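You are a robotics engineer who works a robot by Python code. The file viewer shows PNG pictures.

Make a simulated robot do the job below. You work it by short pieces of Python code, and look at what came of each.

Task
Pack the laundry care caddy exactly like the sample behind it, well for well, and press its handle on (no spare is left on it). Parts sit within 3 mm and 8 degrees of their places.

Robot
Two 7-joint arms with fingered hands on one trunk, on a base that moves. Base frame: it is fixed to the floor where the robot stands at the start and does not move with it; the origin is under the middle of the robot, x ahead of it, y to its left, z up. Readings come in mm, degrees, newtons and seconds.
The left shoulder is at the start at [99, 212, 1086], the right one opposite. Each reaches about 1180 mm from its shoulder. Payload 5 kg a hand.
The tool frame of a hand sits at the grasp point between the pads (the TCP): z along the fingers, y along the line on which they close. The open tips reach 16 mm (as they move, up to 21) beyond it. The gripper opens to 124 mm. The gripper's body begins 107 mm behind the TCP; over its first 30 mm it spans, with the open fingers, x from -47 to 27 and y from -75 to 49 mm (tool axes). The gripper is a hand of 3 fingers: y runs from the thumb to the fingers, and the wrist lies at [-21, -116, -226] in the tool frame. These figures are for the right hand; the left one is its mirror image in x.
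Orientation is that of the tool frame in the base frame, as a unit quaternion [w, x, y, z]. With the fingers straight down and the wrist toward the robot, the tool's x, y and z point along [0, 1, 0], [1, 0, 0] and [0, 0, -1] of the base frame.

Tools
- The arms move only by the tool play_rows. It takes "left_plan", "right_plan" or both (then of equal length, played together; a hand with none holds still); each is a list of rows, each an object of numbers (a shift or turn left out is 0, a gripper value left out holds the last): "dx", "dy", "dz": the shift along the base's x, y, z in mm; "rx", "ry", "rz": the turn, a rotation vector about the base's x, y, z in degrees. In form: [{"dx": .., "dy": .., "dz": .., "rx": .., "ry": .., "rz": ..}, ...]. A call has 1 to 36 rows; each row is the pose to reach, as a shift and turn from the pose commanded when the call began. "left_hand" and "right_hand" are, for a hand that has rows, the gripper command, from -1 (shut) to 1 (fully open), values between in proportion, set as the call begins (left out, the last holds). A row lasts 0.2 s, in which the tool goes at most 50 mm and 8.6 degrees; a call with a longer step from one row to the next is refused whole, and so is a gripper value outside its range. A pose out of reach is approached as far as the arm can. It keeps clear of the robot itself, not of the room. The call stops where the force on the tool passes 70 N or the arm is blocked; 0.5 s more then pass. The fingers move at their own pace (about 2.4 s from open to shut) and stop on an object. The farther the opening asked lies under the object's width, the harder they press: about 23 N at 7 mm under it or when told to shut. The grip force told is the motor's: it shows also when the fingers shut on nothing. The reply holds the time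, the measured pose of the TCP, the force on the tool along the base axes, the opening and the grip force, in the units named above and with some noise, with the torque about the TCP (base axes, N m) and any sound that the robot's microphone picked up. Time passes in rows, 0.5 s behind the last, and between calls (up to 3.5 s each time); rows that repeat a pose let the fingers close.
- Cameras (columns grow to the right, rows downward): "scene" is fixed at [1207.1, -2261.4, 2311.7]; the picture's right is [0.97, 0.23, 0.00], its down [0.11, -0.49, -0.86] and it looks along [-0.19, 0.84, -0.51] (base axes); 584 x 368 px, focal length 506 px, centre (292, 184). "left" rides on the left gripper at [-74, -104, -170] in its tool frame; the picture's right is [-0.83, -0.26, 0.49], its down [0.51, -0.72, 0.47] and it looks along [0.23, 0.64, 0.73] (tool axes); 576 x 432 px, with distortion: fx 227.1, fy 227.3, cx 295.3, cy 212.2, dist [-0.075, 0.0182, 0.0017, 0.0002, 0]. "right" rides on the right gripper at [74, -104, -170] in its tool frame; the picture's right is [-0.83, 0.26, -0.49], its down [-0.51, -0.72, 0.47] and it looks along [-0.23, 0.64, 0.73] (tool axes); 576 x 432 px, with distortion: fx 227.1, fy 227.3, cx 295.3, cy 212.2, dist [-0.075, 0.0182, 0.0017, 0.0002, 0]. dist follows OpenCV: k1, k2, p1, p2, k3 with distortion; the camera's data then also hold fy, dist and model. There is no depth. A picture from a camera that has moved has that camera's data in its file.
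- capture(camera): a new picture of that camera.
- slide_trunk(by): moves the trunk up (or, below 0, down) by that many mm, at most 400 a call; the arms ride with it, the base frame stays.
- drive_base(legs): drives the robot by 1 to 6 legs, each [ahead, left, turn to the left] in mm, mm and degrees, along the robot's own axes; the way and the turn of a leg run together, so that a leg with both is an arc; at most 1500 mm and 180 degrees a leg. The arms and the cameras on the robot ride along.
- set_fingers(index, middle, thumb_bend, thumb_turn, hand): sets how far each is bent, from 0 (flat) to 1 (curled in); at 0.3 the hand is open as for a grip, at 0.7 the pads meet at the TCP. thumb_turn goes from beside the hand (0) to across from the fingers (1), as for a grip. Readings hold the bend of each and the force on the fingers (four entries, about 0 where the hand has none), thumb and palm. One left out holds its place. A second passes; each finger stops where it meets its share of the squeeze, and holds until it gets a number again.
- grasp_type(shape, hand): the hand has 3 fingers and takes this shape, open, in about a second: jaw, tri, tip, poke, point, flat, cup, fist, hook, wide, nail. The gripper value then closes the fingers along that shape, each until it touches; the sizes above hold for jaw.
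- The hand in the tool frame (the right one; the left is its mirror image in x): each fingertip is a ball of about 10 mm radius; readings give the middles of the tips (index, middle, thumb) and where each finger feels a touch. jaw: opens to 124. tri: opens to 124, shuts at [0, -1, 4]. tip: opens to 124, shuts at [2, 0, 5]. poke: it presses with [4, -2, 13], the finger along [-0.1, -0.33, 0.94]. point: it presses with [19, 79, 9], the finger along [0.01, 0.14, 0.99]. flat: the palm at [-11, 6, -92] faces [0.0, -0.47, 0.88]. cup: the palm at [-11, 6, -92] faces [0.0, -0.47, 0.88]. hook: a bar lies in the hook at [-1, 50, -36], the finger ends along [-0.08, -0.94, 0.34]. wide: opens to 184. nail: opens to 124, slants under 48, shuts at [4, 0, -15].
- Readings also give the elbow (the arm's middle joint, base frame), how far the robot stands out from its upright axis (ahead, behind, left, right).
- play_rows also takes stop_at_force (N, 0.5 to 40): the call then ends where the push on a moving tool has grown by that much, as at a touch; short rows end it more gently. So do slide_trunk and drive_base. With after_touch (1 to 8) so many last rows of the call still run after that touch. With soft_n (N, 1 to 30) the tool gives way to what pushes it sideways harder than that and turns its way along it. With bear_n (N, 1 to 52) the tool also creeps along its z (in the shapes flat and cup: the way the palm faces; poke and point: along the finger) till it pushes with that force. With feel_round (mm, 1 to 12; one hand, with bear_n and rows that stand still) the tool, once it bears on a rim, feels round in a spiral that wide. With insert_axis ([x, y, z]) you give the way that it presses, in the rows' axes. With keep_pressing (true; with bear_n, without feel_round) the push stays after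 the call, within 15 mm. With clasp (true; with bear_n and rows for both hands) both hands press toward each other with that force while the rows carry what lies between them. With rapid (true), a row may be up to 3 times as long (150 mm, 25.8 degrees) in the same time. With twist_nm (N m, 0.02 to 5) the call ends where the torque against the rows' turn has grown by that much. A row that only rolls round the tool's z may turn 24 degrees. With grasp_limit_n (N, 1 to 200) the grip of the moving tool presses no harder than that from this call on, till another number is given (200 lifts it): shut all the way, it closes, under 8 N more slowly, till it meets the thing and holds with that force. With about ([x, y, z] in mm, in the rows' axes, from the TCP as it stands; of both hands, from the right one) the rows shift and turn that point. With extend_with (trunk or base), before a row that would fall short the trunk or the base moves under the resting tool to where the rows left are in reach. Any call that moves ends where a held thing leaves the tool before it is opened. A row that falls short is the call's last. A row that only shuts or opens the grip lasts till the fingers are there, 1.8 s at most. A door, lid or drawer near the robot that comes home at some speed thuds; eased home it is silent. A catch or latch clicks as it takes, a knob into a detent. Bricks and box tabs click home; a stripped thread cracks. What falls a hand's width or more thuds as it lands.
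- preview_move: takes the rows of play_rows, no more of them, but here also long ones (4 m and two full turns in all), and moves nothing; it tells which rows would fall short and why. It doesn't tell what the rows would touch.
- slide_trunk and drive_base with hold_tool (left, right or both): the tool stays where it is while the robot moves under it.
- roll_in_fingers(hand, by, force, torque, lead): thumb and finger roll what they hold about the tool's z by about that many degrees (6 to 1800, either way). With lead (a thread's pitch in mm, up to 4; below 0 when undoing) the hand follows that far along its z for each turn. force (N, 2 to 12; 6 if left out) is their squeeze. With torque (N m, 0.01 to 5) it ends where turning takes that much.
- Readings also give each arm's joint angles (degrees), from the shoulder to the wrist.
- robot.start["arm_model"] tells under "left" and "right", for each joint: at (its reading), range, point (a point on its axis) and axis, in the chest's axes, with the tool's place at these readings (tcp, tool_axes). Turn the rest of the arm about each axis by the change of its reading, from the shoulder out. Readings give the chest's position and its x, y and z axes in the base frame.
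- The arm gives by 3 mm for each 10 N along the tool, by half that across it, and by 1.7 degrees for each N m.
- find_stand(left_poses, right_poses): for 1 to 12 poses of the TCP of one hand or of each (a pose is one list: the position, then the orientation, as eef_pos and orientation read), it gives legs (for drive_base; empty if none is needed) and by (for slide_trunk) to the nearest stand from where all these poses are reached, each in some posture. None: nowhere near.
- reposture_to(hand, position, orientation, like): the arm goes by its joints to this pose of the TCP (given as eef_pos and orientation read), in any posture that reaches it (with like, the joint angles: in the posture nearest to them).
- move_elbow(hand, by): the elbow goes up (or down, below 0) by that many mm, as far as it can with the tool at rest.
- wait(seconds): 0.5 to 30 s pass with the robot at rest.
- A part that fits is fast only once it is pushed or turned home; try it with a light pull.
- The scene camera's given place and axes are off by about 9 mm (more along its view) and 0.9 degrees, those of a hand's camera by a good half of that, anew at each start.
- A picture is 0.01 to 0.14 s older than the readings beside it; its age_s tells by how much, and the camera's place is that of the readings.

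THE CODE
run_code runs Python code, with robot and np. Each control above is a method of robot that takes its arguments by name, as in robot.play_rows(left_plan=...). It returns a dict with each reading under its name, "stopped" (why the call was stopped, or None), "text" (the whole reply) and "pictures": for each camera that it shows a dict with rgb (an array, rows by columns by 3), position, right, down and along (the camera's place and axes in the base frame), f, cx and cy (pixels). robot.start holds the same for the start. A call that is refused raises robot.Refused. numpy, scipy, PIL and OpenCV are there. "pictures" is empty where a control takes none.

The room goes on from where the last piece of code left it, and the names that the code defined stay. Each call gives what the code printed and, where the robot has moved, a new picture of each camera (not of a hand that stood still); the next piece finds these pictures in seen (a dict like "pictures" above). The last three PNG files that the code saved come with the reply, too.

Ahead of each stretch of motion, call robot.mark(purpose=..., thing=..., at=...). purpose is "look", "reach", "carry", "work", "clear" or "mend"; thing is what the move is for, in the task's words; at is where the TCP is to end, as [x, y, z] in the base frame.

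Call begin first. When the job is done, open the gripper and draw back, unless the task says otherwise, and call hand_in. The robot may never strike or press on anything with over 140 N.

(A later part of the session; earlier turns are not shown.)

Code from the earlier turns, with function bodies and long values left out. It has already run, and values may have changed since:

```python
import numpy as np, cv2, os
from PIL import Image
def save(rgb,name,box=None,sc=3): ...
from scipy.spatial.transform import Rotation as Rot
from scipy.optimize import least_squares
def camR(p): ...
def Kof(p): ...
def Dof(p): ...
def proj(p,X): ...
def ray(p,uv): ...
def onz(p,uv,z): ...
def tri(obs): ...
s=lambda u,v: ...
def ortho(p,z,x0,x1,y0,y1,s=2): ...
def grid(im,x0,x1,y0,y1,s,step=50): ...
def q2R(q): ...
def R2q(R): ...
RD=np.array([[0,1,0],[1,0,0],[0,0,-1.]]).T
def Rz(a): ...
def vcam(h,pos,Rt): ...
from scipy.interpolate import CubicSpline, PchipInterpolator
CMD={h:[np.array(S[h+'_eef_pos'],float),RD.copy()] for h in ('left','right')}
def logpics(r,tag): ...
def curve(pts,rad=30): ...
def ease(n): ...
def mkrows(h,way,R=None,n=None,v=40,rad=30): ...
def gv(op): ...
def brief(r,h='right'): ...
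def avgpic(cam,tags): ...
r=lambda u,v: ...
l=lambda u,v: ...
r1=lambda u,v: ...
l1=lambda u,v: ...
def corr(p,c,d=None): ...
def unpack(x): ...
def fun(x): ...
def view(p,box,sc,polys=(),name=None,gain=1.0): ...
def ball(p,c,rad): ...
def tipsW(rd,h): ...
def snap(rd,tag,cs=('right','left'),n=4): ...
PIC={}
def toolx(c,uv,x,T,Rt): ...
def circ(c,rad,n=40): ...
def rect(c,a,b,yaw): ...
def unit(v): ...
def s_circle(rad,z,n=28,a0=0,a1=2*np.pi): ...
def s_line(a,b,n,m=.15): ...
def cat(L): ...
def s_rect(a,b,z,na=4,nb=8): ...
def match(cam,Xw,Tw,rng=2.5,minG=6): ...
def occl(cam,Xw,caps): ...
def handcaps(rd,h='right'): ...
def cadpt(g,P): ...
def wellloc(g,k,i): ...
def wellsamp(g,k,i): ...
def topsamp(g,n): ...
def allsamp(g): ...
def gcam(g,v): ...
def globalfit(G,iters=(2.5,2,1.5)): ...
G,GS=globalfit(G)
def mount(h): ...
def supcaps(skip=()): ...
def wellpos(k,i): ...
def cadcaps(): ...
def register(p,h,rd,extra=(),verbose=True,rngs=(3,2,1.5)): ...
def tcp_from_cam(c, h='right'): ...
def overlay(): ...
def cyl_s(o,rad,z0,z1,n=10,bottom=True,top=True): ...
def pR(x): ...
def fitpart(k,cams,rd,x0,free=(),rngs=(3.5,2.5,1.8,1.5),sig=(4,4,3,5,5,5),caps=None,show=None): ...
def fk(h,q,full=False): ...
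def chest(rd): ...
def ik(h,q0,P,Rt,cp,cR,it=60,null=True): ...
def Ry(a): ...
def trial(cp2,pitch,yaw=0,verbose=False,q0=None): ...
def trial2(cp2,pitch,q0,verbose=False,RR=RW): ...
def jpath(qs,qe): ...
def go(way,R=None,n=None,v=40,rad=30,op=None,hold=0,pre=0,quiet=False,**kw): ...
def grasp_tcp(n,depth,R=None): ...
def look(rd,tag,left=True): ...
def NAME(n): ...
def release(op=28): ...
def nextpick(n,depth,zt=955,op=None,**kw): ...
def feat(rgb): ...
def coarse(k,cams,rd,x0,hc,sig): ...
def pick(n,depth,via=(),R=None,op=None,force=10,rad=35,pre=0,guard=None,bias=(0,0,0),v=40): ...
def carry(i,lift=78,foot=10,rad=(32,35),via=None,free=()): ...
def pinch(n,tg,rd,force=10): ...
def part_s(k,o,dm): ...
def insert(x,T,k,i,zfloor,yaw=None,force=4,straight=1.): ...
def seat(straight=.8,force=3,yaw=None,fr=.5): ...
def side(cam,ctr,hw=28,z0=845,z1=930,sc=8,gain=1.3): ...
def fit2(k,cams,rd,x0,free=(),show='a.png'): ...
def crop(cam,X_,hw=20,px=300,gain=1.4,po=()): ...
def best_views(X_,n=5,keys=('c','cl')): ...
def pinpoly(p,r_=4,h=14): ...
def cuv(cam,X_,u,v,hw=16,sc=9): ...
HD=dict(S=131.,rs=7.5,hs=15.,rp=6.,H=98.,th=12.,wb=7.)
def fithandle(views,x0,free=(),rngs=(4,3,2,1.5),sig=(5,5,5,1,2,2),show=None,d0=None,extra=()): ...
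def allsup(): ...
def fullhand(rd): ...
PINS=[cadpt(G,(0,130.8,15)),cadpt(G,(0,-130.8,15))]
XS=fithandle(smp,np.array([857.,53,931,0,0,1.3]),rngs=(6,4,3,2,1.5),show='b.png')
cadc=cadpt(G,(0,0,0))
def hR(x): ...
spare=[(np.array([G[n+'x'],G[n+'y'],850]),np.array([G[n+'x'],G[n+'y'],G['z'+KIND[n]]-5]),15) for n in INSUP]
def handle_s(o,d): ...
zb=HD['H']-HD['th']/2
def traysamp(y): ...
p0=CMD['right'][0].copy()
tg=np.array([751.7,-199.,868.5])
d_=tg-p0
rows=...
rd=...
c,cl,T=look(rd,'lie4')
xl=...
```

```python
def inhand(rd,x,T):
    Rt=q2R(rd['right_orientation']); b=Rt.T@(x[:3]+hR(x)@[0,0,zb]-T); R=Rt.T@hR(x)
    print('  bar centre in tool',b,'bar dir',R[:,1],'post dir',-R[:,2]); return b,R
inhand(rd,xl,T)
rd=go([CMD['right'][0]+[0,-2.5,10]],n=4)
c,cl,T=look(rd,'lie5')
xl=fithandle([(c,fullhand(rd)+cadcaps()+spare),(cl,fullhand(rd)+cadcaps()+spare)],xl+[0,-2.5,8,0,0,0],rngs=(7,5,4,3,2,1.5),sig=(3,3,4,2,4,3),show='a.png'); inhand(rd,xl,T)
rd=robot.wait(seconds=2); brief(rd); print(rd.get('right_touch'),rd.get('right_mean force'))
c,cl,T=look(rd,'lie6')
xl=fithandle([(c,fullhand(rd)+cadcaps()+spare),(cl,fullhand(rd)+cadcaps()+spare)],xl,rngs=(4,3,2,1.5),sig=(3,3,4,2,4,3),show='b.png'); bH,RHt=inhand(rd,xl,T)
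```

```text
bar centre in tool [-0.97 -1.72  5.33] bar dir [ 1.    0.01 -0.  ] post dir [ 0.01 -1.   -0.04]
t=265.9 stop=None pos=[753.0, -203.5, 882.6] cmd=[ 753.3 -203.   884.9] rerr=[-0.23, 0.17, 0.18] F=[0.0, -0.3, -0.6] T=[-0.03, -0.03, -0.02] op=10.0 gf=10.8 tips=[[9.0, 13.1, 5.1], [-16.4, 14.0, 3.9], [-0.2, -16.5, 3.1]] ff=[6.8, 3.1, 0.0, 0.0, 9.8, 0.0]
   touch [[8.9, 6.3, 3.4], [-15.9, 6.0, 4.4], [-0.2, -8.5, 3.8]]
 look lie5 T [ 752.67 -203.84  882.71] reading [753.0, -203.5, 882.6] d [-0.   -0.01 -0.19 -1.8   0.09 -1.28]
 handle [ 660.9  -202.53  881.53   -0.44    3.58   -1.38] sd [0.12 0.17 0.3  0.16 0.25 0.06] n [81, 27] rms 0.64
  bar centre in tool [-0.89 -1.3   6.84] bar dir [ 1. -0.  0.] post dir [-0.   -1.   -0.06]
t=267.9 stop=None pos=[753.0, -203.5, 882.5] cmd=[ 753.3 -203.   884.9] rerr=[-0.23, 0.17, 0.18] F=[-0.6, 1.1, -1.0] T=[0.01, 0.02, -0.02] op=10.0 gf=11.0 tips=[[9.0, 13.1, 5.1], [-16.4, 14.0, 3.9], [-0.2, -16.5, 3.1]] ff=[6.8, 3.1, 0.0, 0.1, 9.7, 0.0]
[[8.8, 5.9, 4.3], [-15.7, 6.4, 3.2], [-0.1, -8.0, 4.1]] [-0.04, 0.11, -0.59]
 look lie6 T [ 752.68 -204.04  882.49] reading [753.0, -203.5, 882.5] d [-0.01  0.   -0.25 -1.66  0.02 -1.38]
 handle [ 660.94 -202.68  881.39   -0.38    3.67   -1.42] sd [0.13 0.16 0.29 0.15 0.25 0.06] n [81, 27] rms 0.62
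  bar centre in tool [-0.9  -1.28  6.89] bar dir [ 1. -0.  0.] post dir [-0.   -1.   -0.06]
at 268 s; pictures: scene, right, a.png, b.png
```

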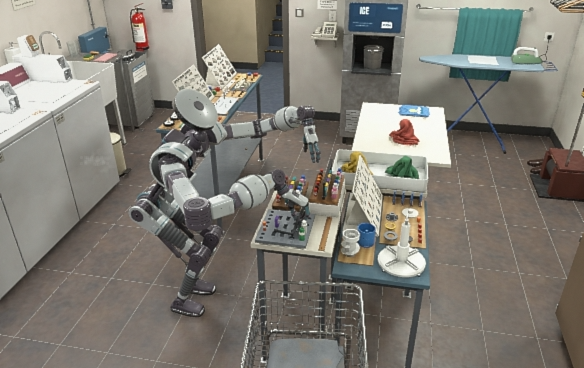

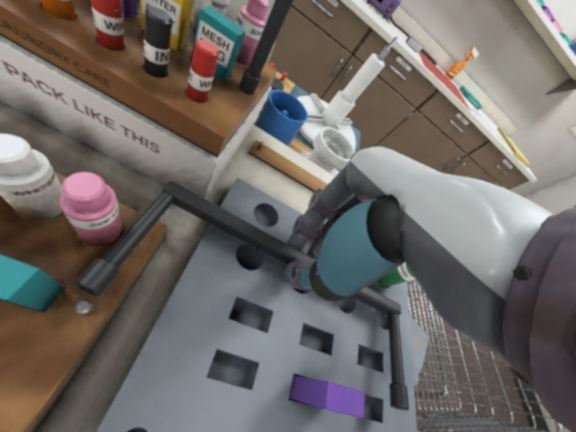

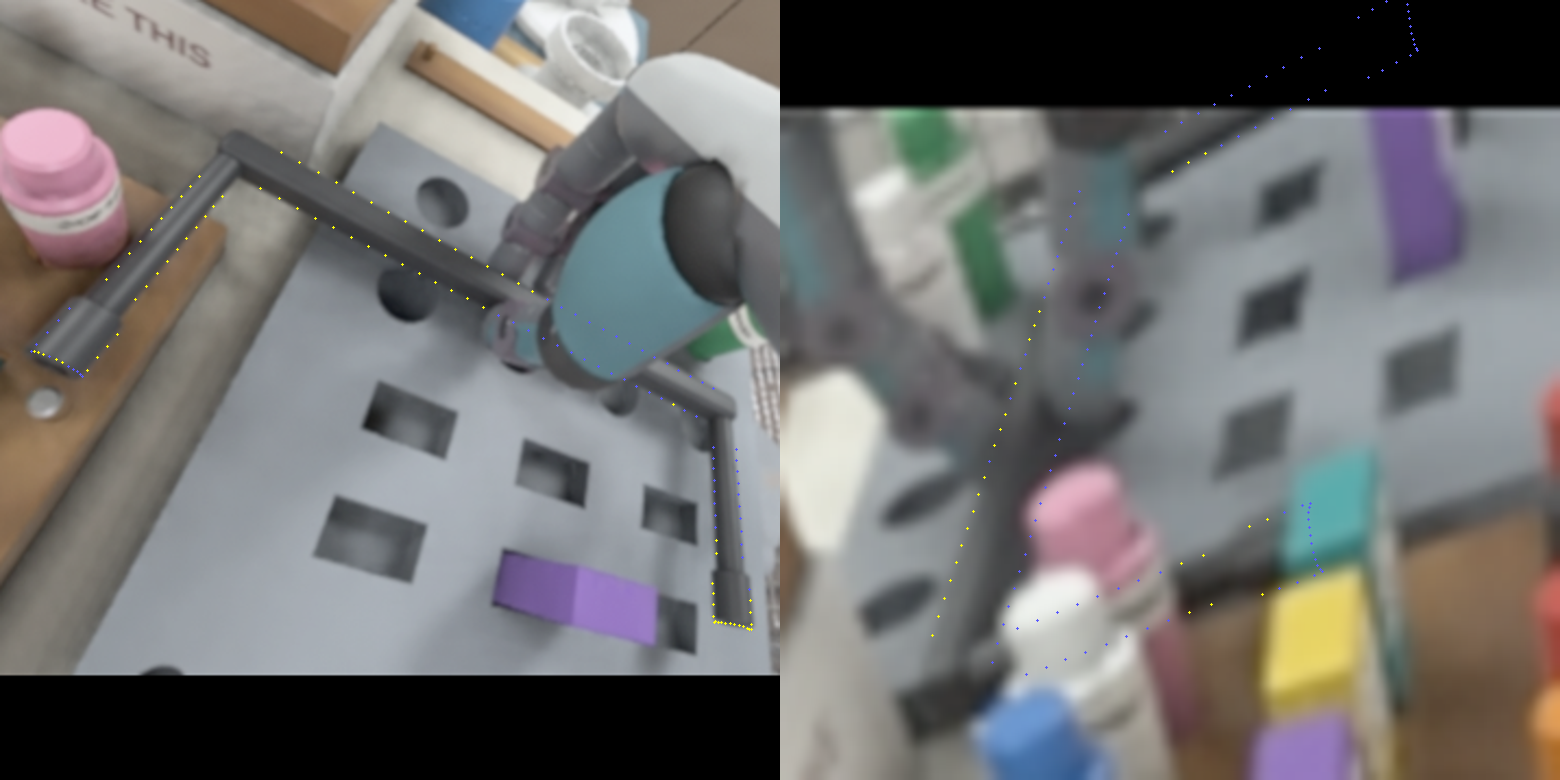

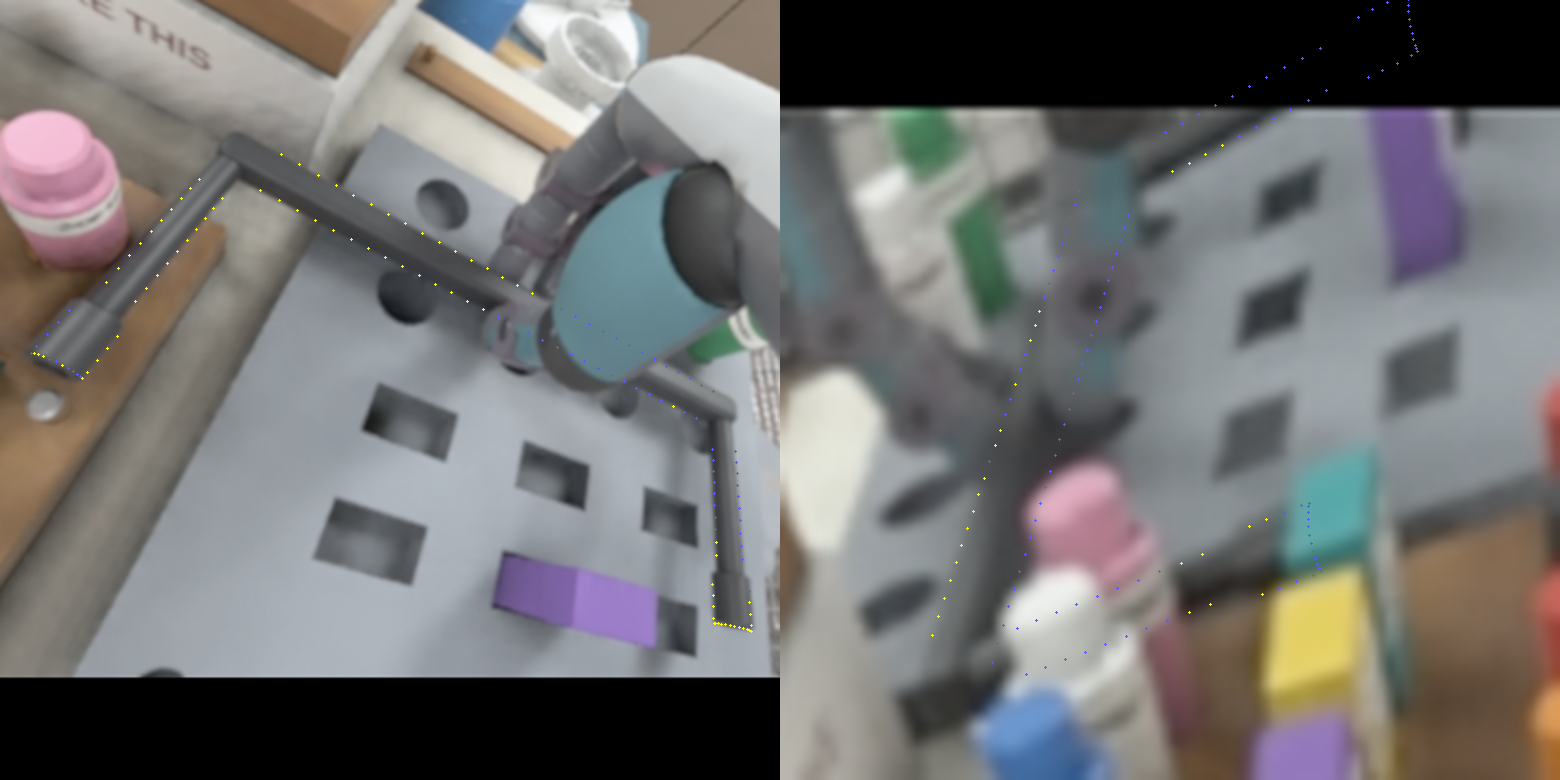

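```python
def keyrows(keys,n):
    # keys: (pos, R); smooth path through them
    p0,R0_=CMD['right']; K=np.array([np.zeros(6)]+[np.r_[np.array(p_,float)-p0,Rot.from_matrix(R_@R0_.T).as_rotvec(degrees=True)] for p_,R_ in keys])
    s=np.r_[0,np.cumsum(np.linalg.norm(np.diff(K,axis=0)*[1,1,1,4.5,4.5,4.5],axis=1))]
    f=PchipInterpolator(s,K); return [dict(zip(('dx','dy','dz','rx','ry','rz'),map(float,f(t*s[-1])))) for t in ease(n)]
def gokeys(keys,n,**kw):
    rows=keyrows(keys,n); pv=robot.preview_move(right_plan=rows)['text']
    if not pv.startswith('every'): raise RuntimeError(pv)
    rd=robot.play_rows(right_plan=rows,**kw); CMD['right']=[np.array(keys[-1][0],float),keys[-1][1]]; brief(rd); print('   touch',rd.get('right_touch'),'joints',rd['right_joint angles'],'elbow',rd['right_elbow'])
    if rd['stopped']:
        CMD['right']=[np.array(rd['right_eef_pos'],float),q2R(rd['right_orientation'])]; raise RuntimeError(rd['stopped'])
    return rd
RA=lambda a,yaw=0:Rz(yaw)@Ry(a)@RD
keys=[((752,-212,925),RA(0,-1.8)),((750,-213,975),RA(-10,-1.5)),((748,-213,1025),RA(-45,-.5)),((745,-213,1048),RA(-92,1))]
rows=keyrows(keys,30)
full=keyrows(keys+[((690,-130,1050),RA(-92,1)),((648,57,1045),RA(-92,1)),((648,57,960),RA(-93,1)),((600,57,965),RA(-93,1))],36)
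print(robot.preview_move(right_plan=full)['text'])
print(robot.preview_move(right_plan=rows)['text'])
```

```text
every row is in reach
right fingertips at the last pose, as now bent (base frame): [[604.0, 66.0, 978.0], [603.0, 41.0, 979.0], [604.0, 57.0, 949.0]]
every row is in reach
right fingertips at the last pose, as now bent (base frame): [[749.0, -204.0, 1061.0], [749.0, -229.0, 1062.0], [748.0, -213.0, 1031.0]]
at 268 s; pictures: scene
```

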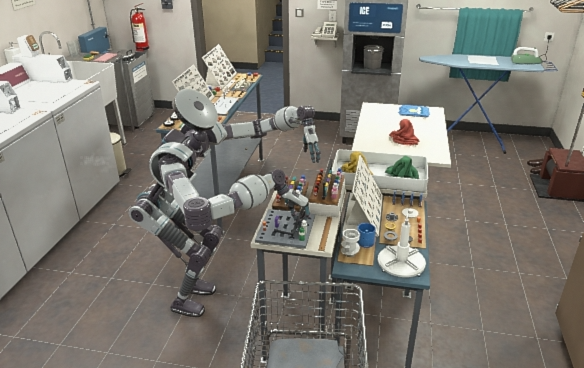

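```python
robot.mark(purpose='mend',thing='handle',at=[745,-213,1048])
rd=gokeys(keys,30)
BASE=np.eye(3)
def hguess(rd,T):
    Rt=q2R(rd['right_orientation']); R=Rt@RHt; b=T+Rt@bH
    yaw=np.degrees(np.arctan2(-R[0,1],R[1,1])); rv=Rot.from_matrix(R@Rz(-yaw)).as_rotvec(degrees=True)
    return np.r_[b-R[:,2]*zb,rv[0],rv[1],yaw+rv[2]]
c,cl,T=look(rd,'up1'); x0=hguess(rd,T); print(x0)
xh=fithandle([(c,fullhand(rd)+cadcaps()),(cl,fullhand(rd)+cadcaps())],x0,rngs=(7,5,4,3,2,1.5),sig=(5,3,3,2,4,3),show='a.png'); inhand(rd,xh,T)
```

```text
t=273.9 stop=None pos=[745.6, -212.6, 1048.1] cmd=[ 745. -213. 1048.] rerr=[-0.19, 0.22, -0.03] F=[-0.8, 0.6, -0.6] T=[0.05, 0.0, 0.01] op=10.0 gf=10.7 tips=[[7.5, 12.6, 5.1], [-16.4, 14.0, 3.9], [-0.2, -16.5, 3.1]] ff=[7.2, 3.0, 0.0, 0.0, 10.8, 0.0]
   touch [[7.4, 6.4, 4.1], [-15.7, 5.8, 4.2], [0.1, -7.4, 3.4]] joints [107.2, 63.8, -94.0, 129.2, -62.9, -78.7, 113.3] elbow [326.9, -627.0, 1018.4]
 look up1 T [ 744.59 -211.1  1048.38] reading [745.6, -212.6, 1048.1] d [0. 0. 0. 0. 0. 0.]
[ 748.82 -212.55  956.73   -0.42    1.72    0.81]
 handle [ 749.61 -213.54  955.64   -0.93   -0.34    1.13] sd [0.24 0.18 0.1  0.05 0.21 0.1 ] n [82, 26] rms 0.88
  bar centre in tool [-1.04 -2.27  4.4 ] bar dir [ 1.   -0.01 -0.  ] post dir [-0.01 -1.   -0.03]
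at 274 s; pictures: scene, right, a.png
```

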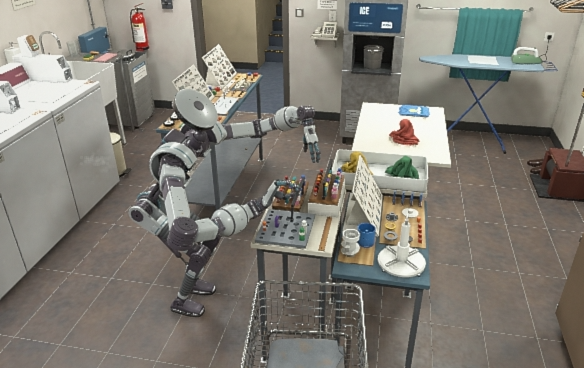

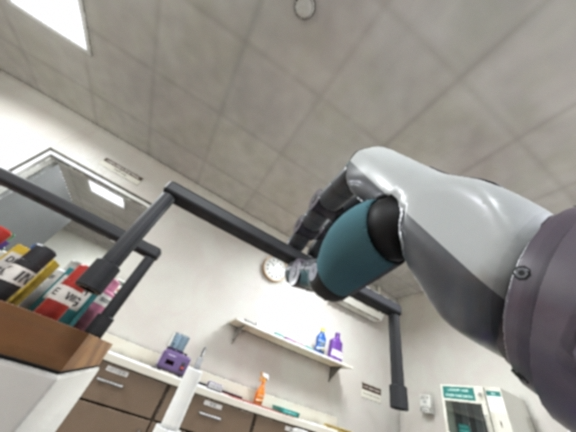

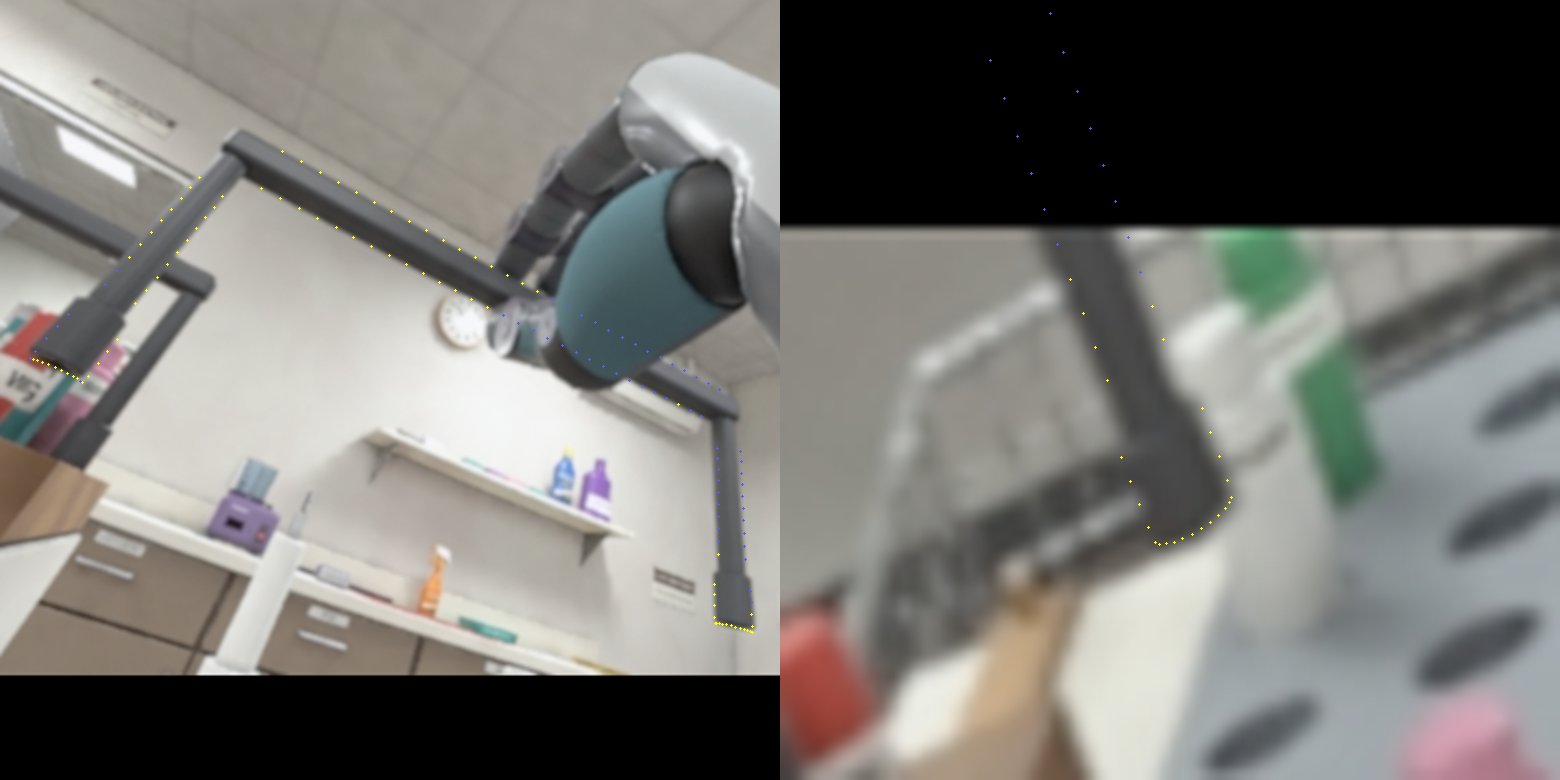

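```python
bH,RHt=inhand(rd,xh,T)
Rc=Rz(G['cyaw'])@hR(xh).T; Rn=Rc@CMD['right'][1]; offH=Rc@(xh[:3]-np.array(rd['right_eef_pos']))
hv=cadc+[0,0,24]-offH; print(hv)
robot.mark(purpose='carry',thing='handle',at=[float(a) for a in cadc-offH])
way=[(hv[0]+12,-130,1048),np.r_[hv[:2],1048],hv]
rd=go(way,Rn,rad=[70,36],v=28)
print(rd['right_joint angles'],rd['right_elbow'])
c,cl,T=look(rd,'hv2'); x0=hguess(rd,T); print(x0)
pp=[(circ(p_,3.5),(255,0,0)) for p_ in PINS]
xh=fithandle([(c,handcaps(rd)+cadcaps()),(cl,fullhand(rd)+cadcaps())],x0,rngs=(6,4,3,2,1.5),sig=(5,3,3,2,4,3),show='a.png',extra=pp); inhand(rd,xh,T)
def feet(x): return [x[:3]+hR(x)@[0,s_*HD['S'],0] for s_ in (1,-1)]
print([f-p_ for f,p_ in zip(feet(xh),PINS)])
def pinview(c,cl,x,name='b.png'):
    po=pp+[(circ(f,7.3),(255,255,0)) for f in feet(x)]
    Image.fromarray(np.vstack([np.hstack([crop(cc,p_+[0,0,4],h_,400,po=q_) for cc,p_,h_ in ((c,PINS[0],45),(c,PINS[1],25),(cl,PINS[0],20),(cl,PINS[1]+[0,0,14],20))]) for q_ in (po,())])).save(name)
pinview(c,cl,xh)
```

```text
bar centre in tool [-1.04 -2.27  4.4 ] bar dir [ 1.   -0.01 -0.  ] post dir [-0.01 -1.   -0.03]
[649.18  55.82 979.55]
t=278.2 stop=None pos=[649.6, 56.4, 980.0] cmd=[649.18  55.82 979.55] rerr=[-0.16, 0.17, 0.45] F=[0.9, 0.1, -0.6] T=[-0.01, 0.02, 0.0] op=8.4 gf=11.0 tips=[[7.1, 12.0, 4.4], [-16.4, 14.0, 3.9], [-1.2, -16.8, 4.0]] ff=[7.1, 2.3, 0.0, 0.0, 10.2, 0.0]
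   touch [[6.7, 5.0, 4.6], [-16.3, 5.7, 3.7], [0.3, -9.0, 4.0]]
[96.3, 28.6, -96.4, 127.3, -71.8, -97.4, 85.2] [474.6, -408.0, 879.7]
 look hv2 T [650.69  54.93 977.82] reading [649.6, 56.4, 980.0] d [ 0.13  0.06  0.01  0.9  -0.23 -1.21]
[655.25  54.1  885.02   0.03  -0.05   1.77]
 handle [656.28  53.83 886.19  -0.56   1.5    0.34] sd [0.23 0.11 0.12 0.08 0.19 0.06] n [72, 76] rms 0.61
  bar centre in tool [-0.45 -1.23  7.91] bar dir [ 1.   -0.02  0.02] post dir [-0.02 -1.   -0.05]
[array([ 5.8 , -2.48,  6.87]), array([ 1.47, -2.63,  9.38])]
at 278 s; pictures: scene, right, a.png, b.png
```

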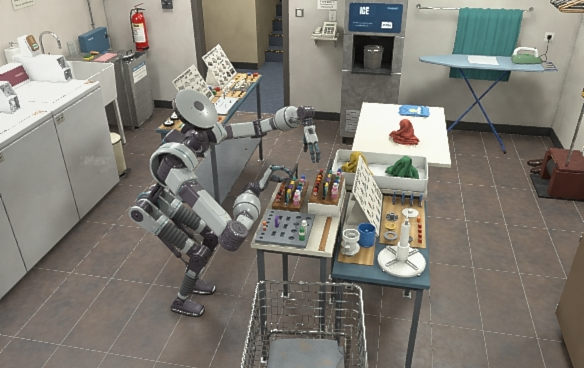

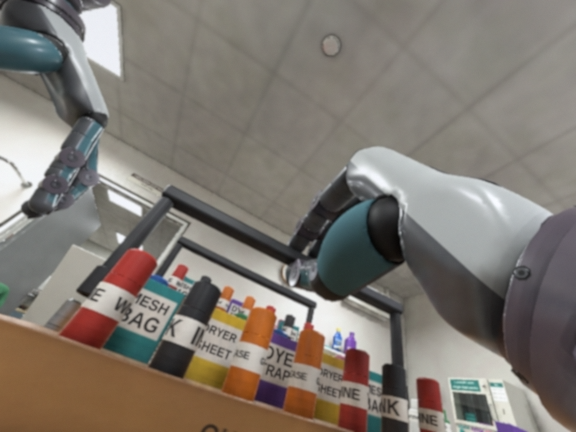

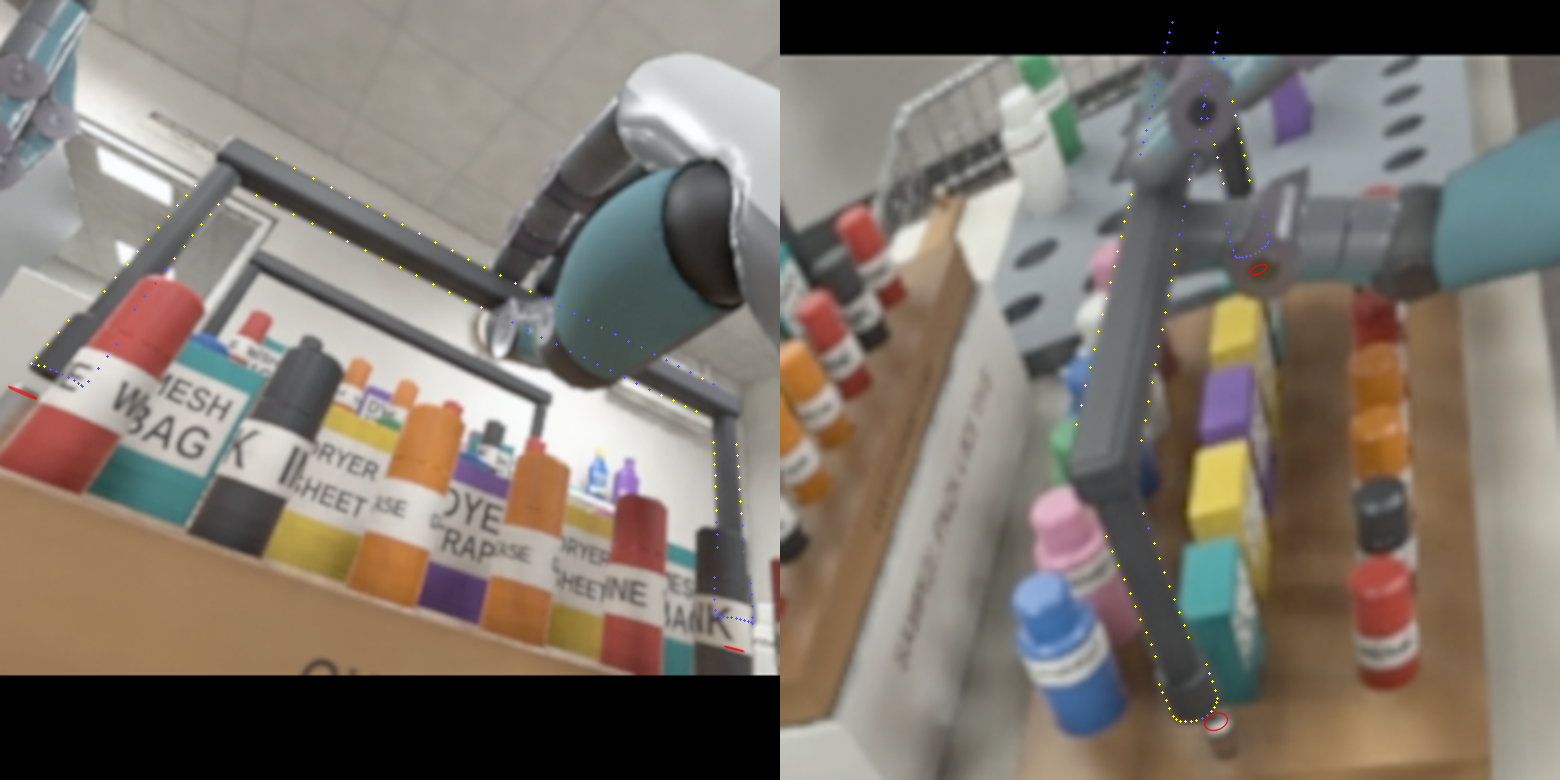

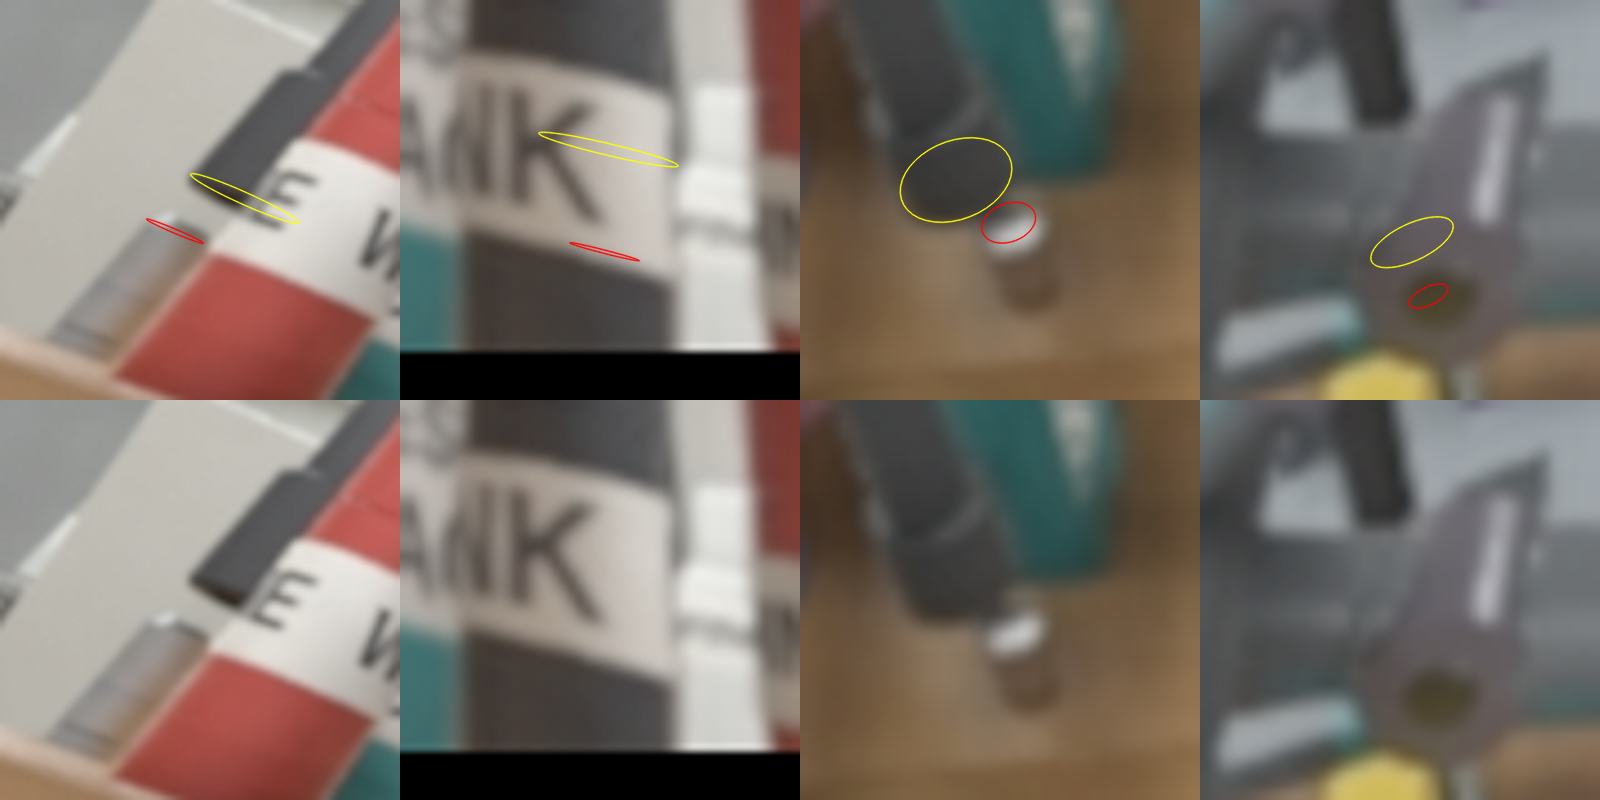

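```python
HD['hs']=18.
def jointfit(tag,x0,show='a.png',rngs=(4,3,2,1.5,1.5)):
    e=PIC[tag]; rd=e['rd']; pr=e['right']; cl=e['cl']
    capsR=handcaps(rd); capsL=fullhand(rd)+cadcaps()
    sticks=[wellpos('stick',i) for i in range(1,8)]
    stk=[(w+[0,0,0],w+[0,0,36],10) for w in sticks]
    def cams(y): return corr(pr,mount('right'),y[6:12]),corr(cl,np.zeros(6),y[12:18])
    def groups(y,oR,oL):
        x=y[:6]; R=hR(x); out=[]
        for ci,o in ((0,oR),(1,oL)):
            X_,T_=handle_s(hR(x0).T@(o-x0[:3]),HD); out.append((ci,X_@R.T+x[:3],T_@R.T,(capsR+cadcaps(),capsL)[ci],1.))
            b=PINS[0]-[0,0,15]; ztop=min(13,x0[2]-G['cz']-(1 if ci==0 else 7))
            if ztop>4:
                X_,T_=cat(cyl_s(o-b,y[18],2,ztop,8,bottom=False,top=False)); out.append((ci,X_+b,T_,stk if ci==0 else [],1.2))
        X_,T_=handle_s(hR(XS).T@(oR-XS[:3]),HD); X_=X_@hR(XS).T+XS[:3]; T_=T_@hR(XS).T; k=X_[:,2]>1000
        out.append((0,X_[k]+y[20:23],T_[k],capsR+cadcaps()+[(x0[:3]+[0,-131,91],x0[:3]+[0,131,91],12)]+[(f,f+[0,0,91],9) for f in feet(x0)],.7))
        for i,w in enumerate(sticks):
            X_,T_=cat(cyl_s(oR-w,y[19],1,9,4,bottom=False,top=False)); out.append((0,X_+w+[0,y[23+i],0],T_,[],.6))
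        X_,T_=s_line(cadpt(G,(-G['LX']/2,140,0)),cadpt(G,(-G['LX']/2,0,0)),14); out.append((0,X_,T_,[],.6))
        return out
    y=np.r_[x0,np.zeros(12),3.5,7.7,np.zeros(10)]; yp=y.copy()
    sg=np.r_[5,5,5,3,3,3,[.15]*3,[2.5]*3,[.02]*3,[.4]*3,.6,.4,[.7]*3,[.5]*7]
    cR_,cL_=cams(y); oR,oL=cR_['position'],cL_['position']
    for rng in rngs:
        cs=cams(y); M=[]
        for ci,Xw,Tw,caps,wt in groups(y,oR,oL):
            m,n,w=match(cs[ci],Xw,Tw,rng); M.append((m,n,w*wt*~occl(cs[ci],Xw,caps)))
        def f(y):
            cs=cams(y); return np.concatenate([((proj(cs[g[0]],g[1])-m)*n).sum(1)*w/.4 for g,(m,n,w) in zip(groups(y,oR,oL),M)]+[(y-yp)/sg])
        so=least_squares(f,y,loss='cauchy'); y=so.x
    sd=np.sqrt(np.diag(np.linalg.inv(so.jac.T@so.jac))); cs=cams(y)
    print(' x',y[:6],'sd',sd[:6],'camR',y[6:12],'camL',y[12:18],'r',y[18:20],'rms %.2f'%np.sqrt(np.mean(so.fun**2)))
    print(' feet - pins',[f_-p_ for f_,p_ in zip(feet(y[:6]),PINS)])
    ims=[]
    for ci,box,sc in ((0,(30,170,450,432),2.6),(1,(345,0,435,175),3.9)):
        im=view(cs[ci],box,sc,gain=1.3)
        for g,(m,n,w) in zip(groups(y,oR,oL),M):
            if g[0]==ci:
                for u,ww in zip((proj(cs[ci],g[1])+.5-box[:2])*sc-.5,w):
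                    if ww>0: cv2.circle(im,(int(round(u[0])),int(round(u[1]))),1,(255,255,0),-1)
        ims.append(im[:680])
    Image.fromarray(np.hstack(ims)).save(show)
    return y[:6],cs
xh,cs=jointfit('hv2',xh)
Tj=tcp_from_cam(cs[0])[0]; print(Tj,rd['right_eef_pos']); inhand(rd,xh,Tj)
pinview(cs[0],cs[1],xh)
```

```text
x [655.64  53.89 886.28  -0.83   1.78   0.26] sd [0.28 0.22 0.25 0.11 0.2  0.07] camR [ 0.    0.06 -0.38  1.29  1.53 -1.28] camL [-0.    0.    0.   -0.12 -0.29 -0.01] r [3.57 7.85] rms 0.65
 feet - pins [array([ 5.34, -2.44,  6.35]), array([ 0.66, -2.57, 10.08])]
[650.56  55.74 977.92] [649.6, 56.4, 980.0]
  bar centre in tool [-0.78 -1.26  7.85] bar dir [ 1.   -0.03  0.02] post dir [-0.03 -1.   -0.06]
at 278 s; pictures: a.png, b.png
```

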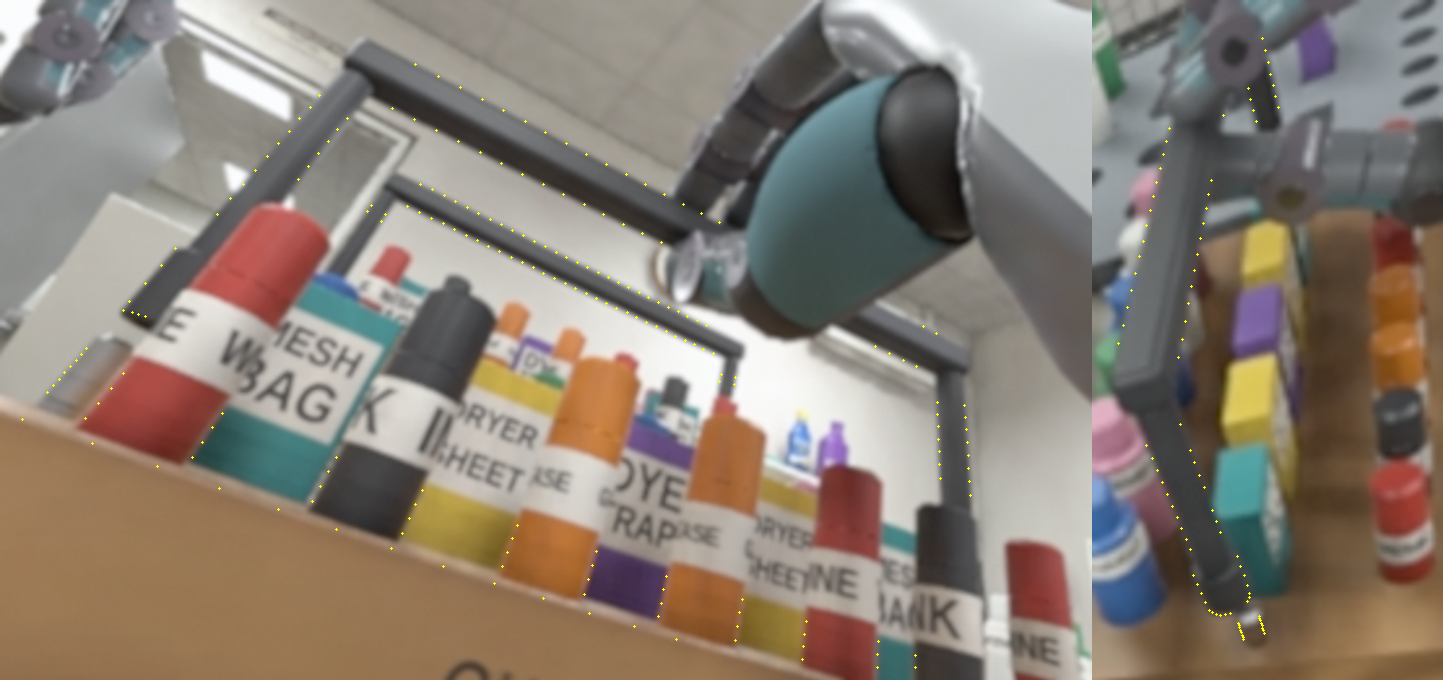

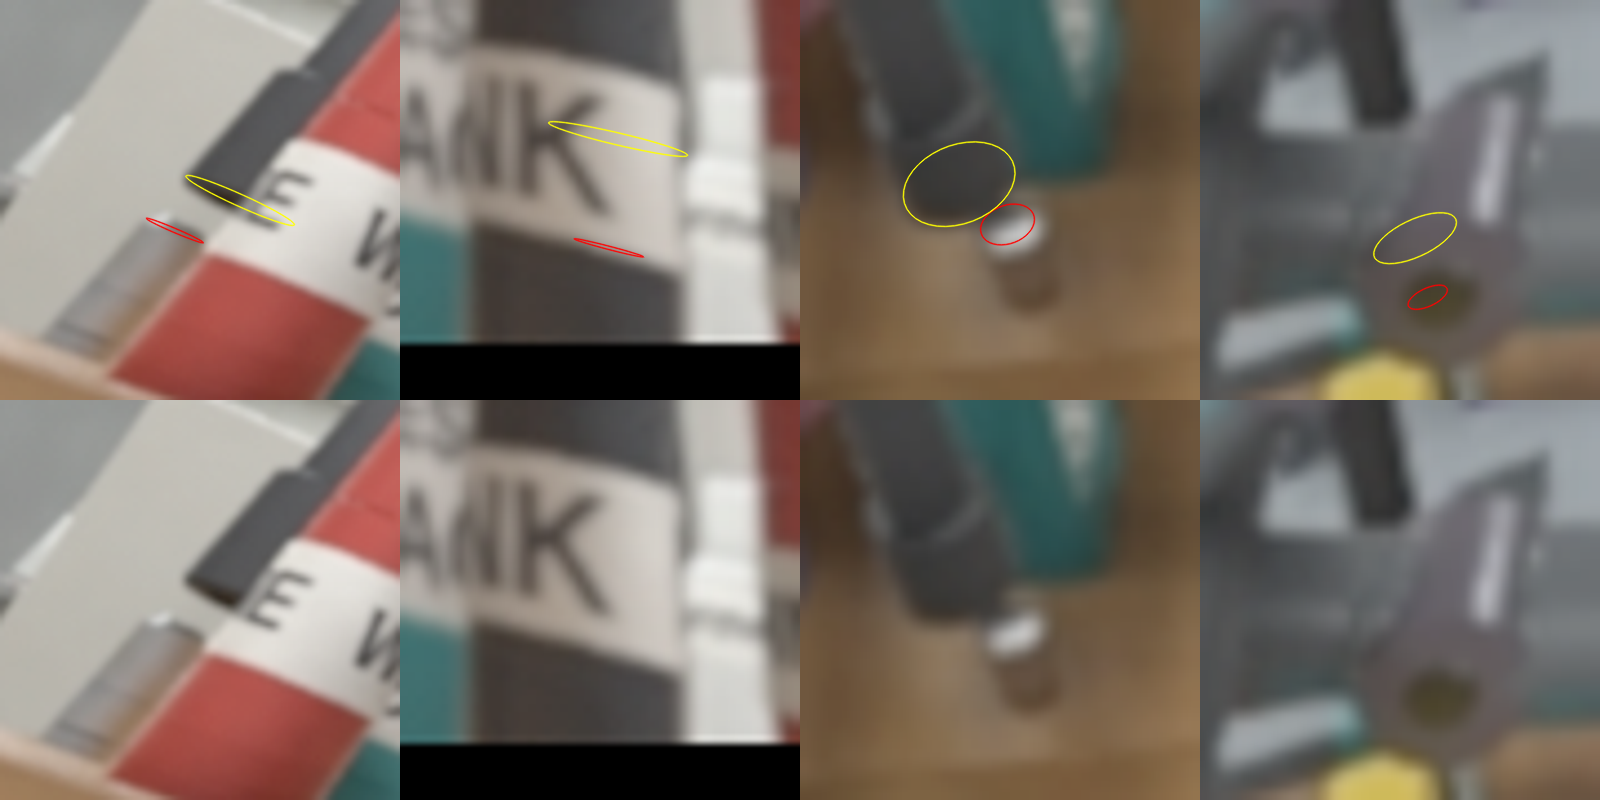

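```python
def hmove(x,T,zfoot,tilt=.8,n=5,fr=.5,rdg=None,down=(),**kw):
    want=Rot.from_rotvec([0,tilt,0],degrees=True).as_matrix()@Rz(G['cyaw']); Rc=Rot.from_matrix(want@hR(x).T); rv=Rc.as_rotvec(degrees=True)
    p0,R0_=CMD['right']; foot=x[:3].copy(); arm=T-foot; e=np.zeros(3)
    if rdg is not None: e=(np.array(rdg)-p0)*fr; e[2]=0
    tgt=np.r_[cadc[:2],zfoot]+e; rows=[]
    def row(f,ft):
        p=ft+Rot.from_rotvec(rv*f,degrees=True).apply(arm)-T; return dict(zip(('dx','dy','dz','rx','ry','rz'),map(float,np.r_[p,rv*f])))
    for f in ease(n): rows.append(row(f,foot+(tgt-foot)*f))
    for z in down: rows.append(row(1,np.r_[tgt[:2],z]))
    rd=robot.play_rows(right_plan=rows,**kw); l_=rows[-1]
    CMD['right']=[p0+[l_['dx'],l_['dy'],l_['dz']],Rc.as_matrix()@R0_]; brief(rd); print('   touch',rd.get('right_touch'))
    if rd['stopped']: CMD['right'][0]=np.array(rd['right_eef_pos'],float)
    for ln in rd['text'].split('\n'):
        if any(w_ in ln.lower() for w_ in ('sound','heard','click')): print(ln)
    return rd
def hlook(rd,tag):
    o=snap(rd,tag); cl,dl=register(o['left'],'left',rd,verbose=False); PIC[tag]['cl']=cl
    T0=np.array(rd['right_eef_pos'])+TB; x,cs=jointfit(tag,hguess(rd,T0)); T=tcp_from_cam(cs[0])[0]; print(' T',T,rd['right_eef_pos'])
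    pinview(cs[0],cs[1],x); return x,T
TB=Tj-np.array(rd['right_eef_pos']); bH,RHt=inhand(rd,xh,Tj)
rd=hmove(xh,Tj,881.3,rdg=rd['right_eef_pos'])
xh,Tj=hlook(rd,'hv3'); bH,RHt=inhand(rd,xh,Tj)
```

```text
bar centre in tool [-0.78 -1.26  7.85] bar dir [ 1.   -0.03  0.02] post dir [-0.03 -1.   -0.06]
t=279.3 stop=None pos=[646.0, 57.0, 974.3] cmd=[644.81  57.15 974.49] rerr=[-0.26, 0.29, -0.29] F=[-0.5, -0.2, -2.0] T=[0.0, -0.02, -0.02] op=8.4 gf=10.7 tips=[[7.1, 12.0, 4.4], [-16.4, 14.0, 3.9], [-1.2, -16.8, 4.0]] ff=[7.1, 2.5, 0.0, 0.0, 10.2, 0.0]
   touch [[7.5, 5.1, 5.7], [-16.0, 5.8, 4.2], [-0.2, -9.0, 3.9]]
 x [653.28  56.61 880.45  -0.08   0.64   0.89] sd [0.3  0.25 0.27 0.11 0.21 0.09] camR [ 0.02  0.12 -0.2   2.49  1.92 -2.  ] camL [ 0.   -0.    0.   -0.04 -0.06 -0.31] r [3.83 7.66] rms 0.59
 feet - pins [array([1.55, 0.28, 2.23]), array([-0.29,  0.15,  2.55])]
 T [646.46  56.99 972.07] [646.0, 57.0, 974.3]
  bar centre in tool [-0.55 -1.3   7.76] bar dir [ 1.   -0.03  0.02] post dir [-0.03 -1.   -0.05]
at 279 s; pictures: scene, right, a.png, b.png
```

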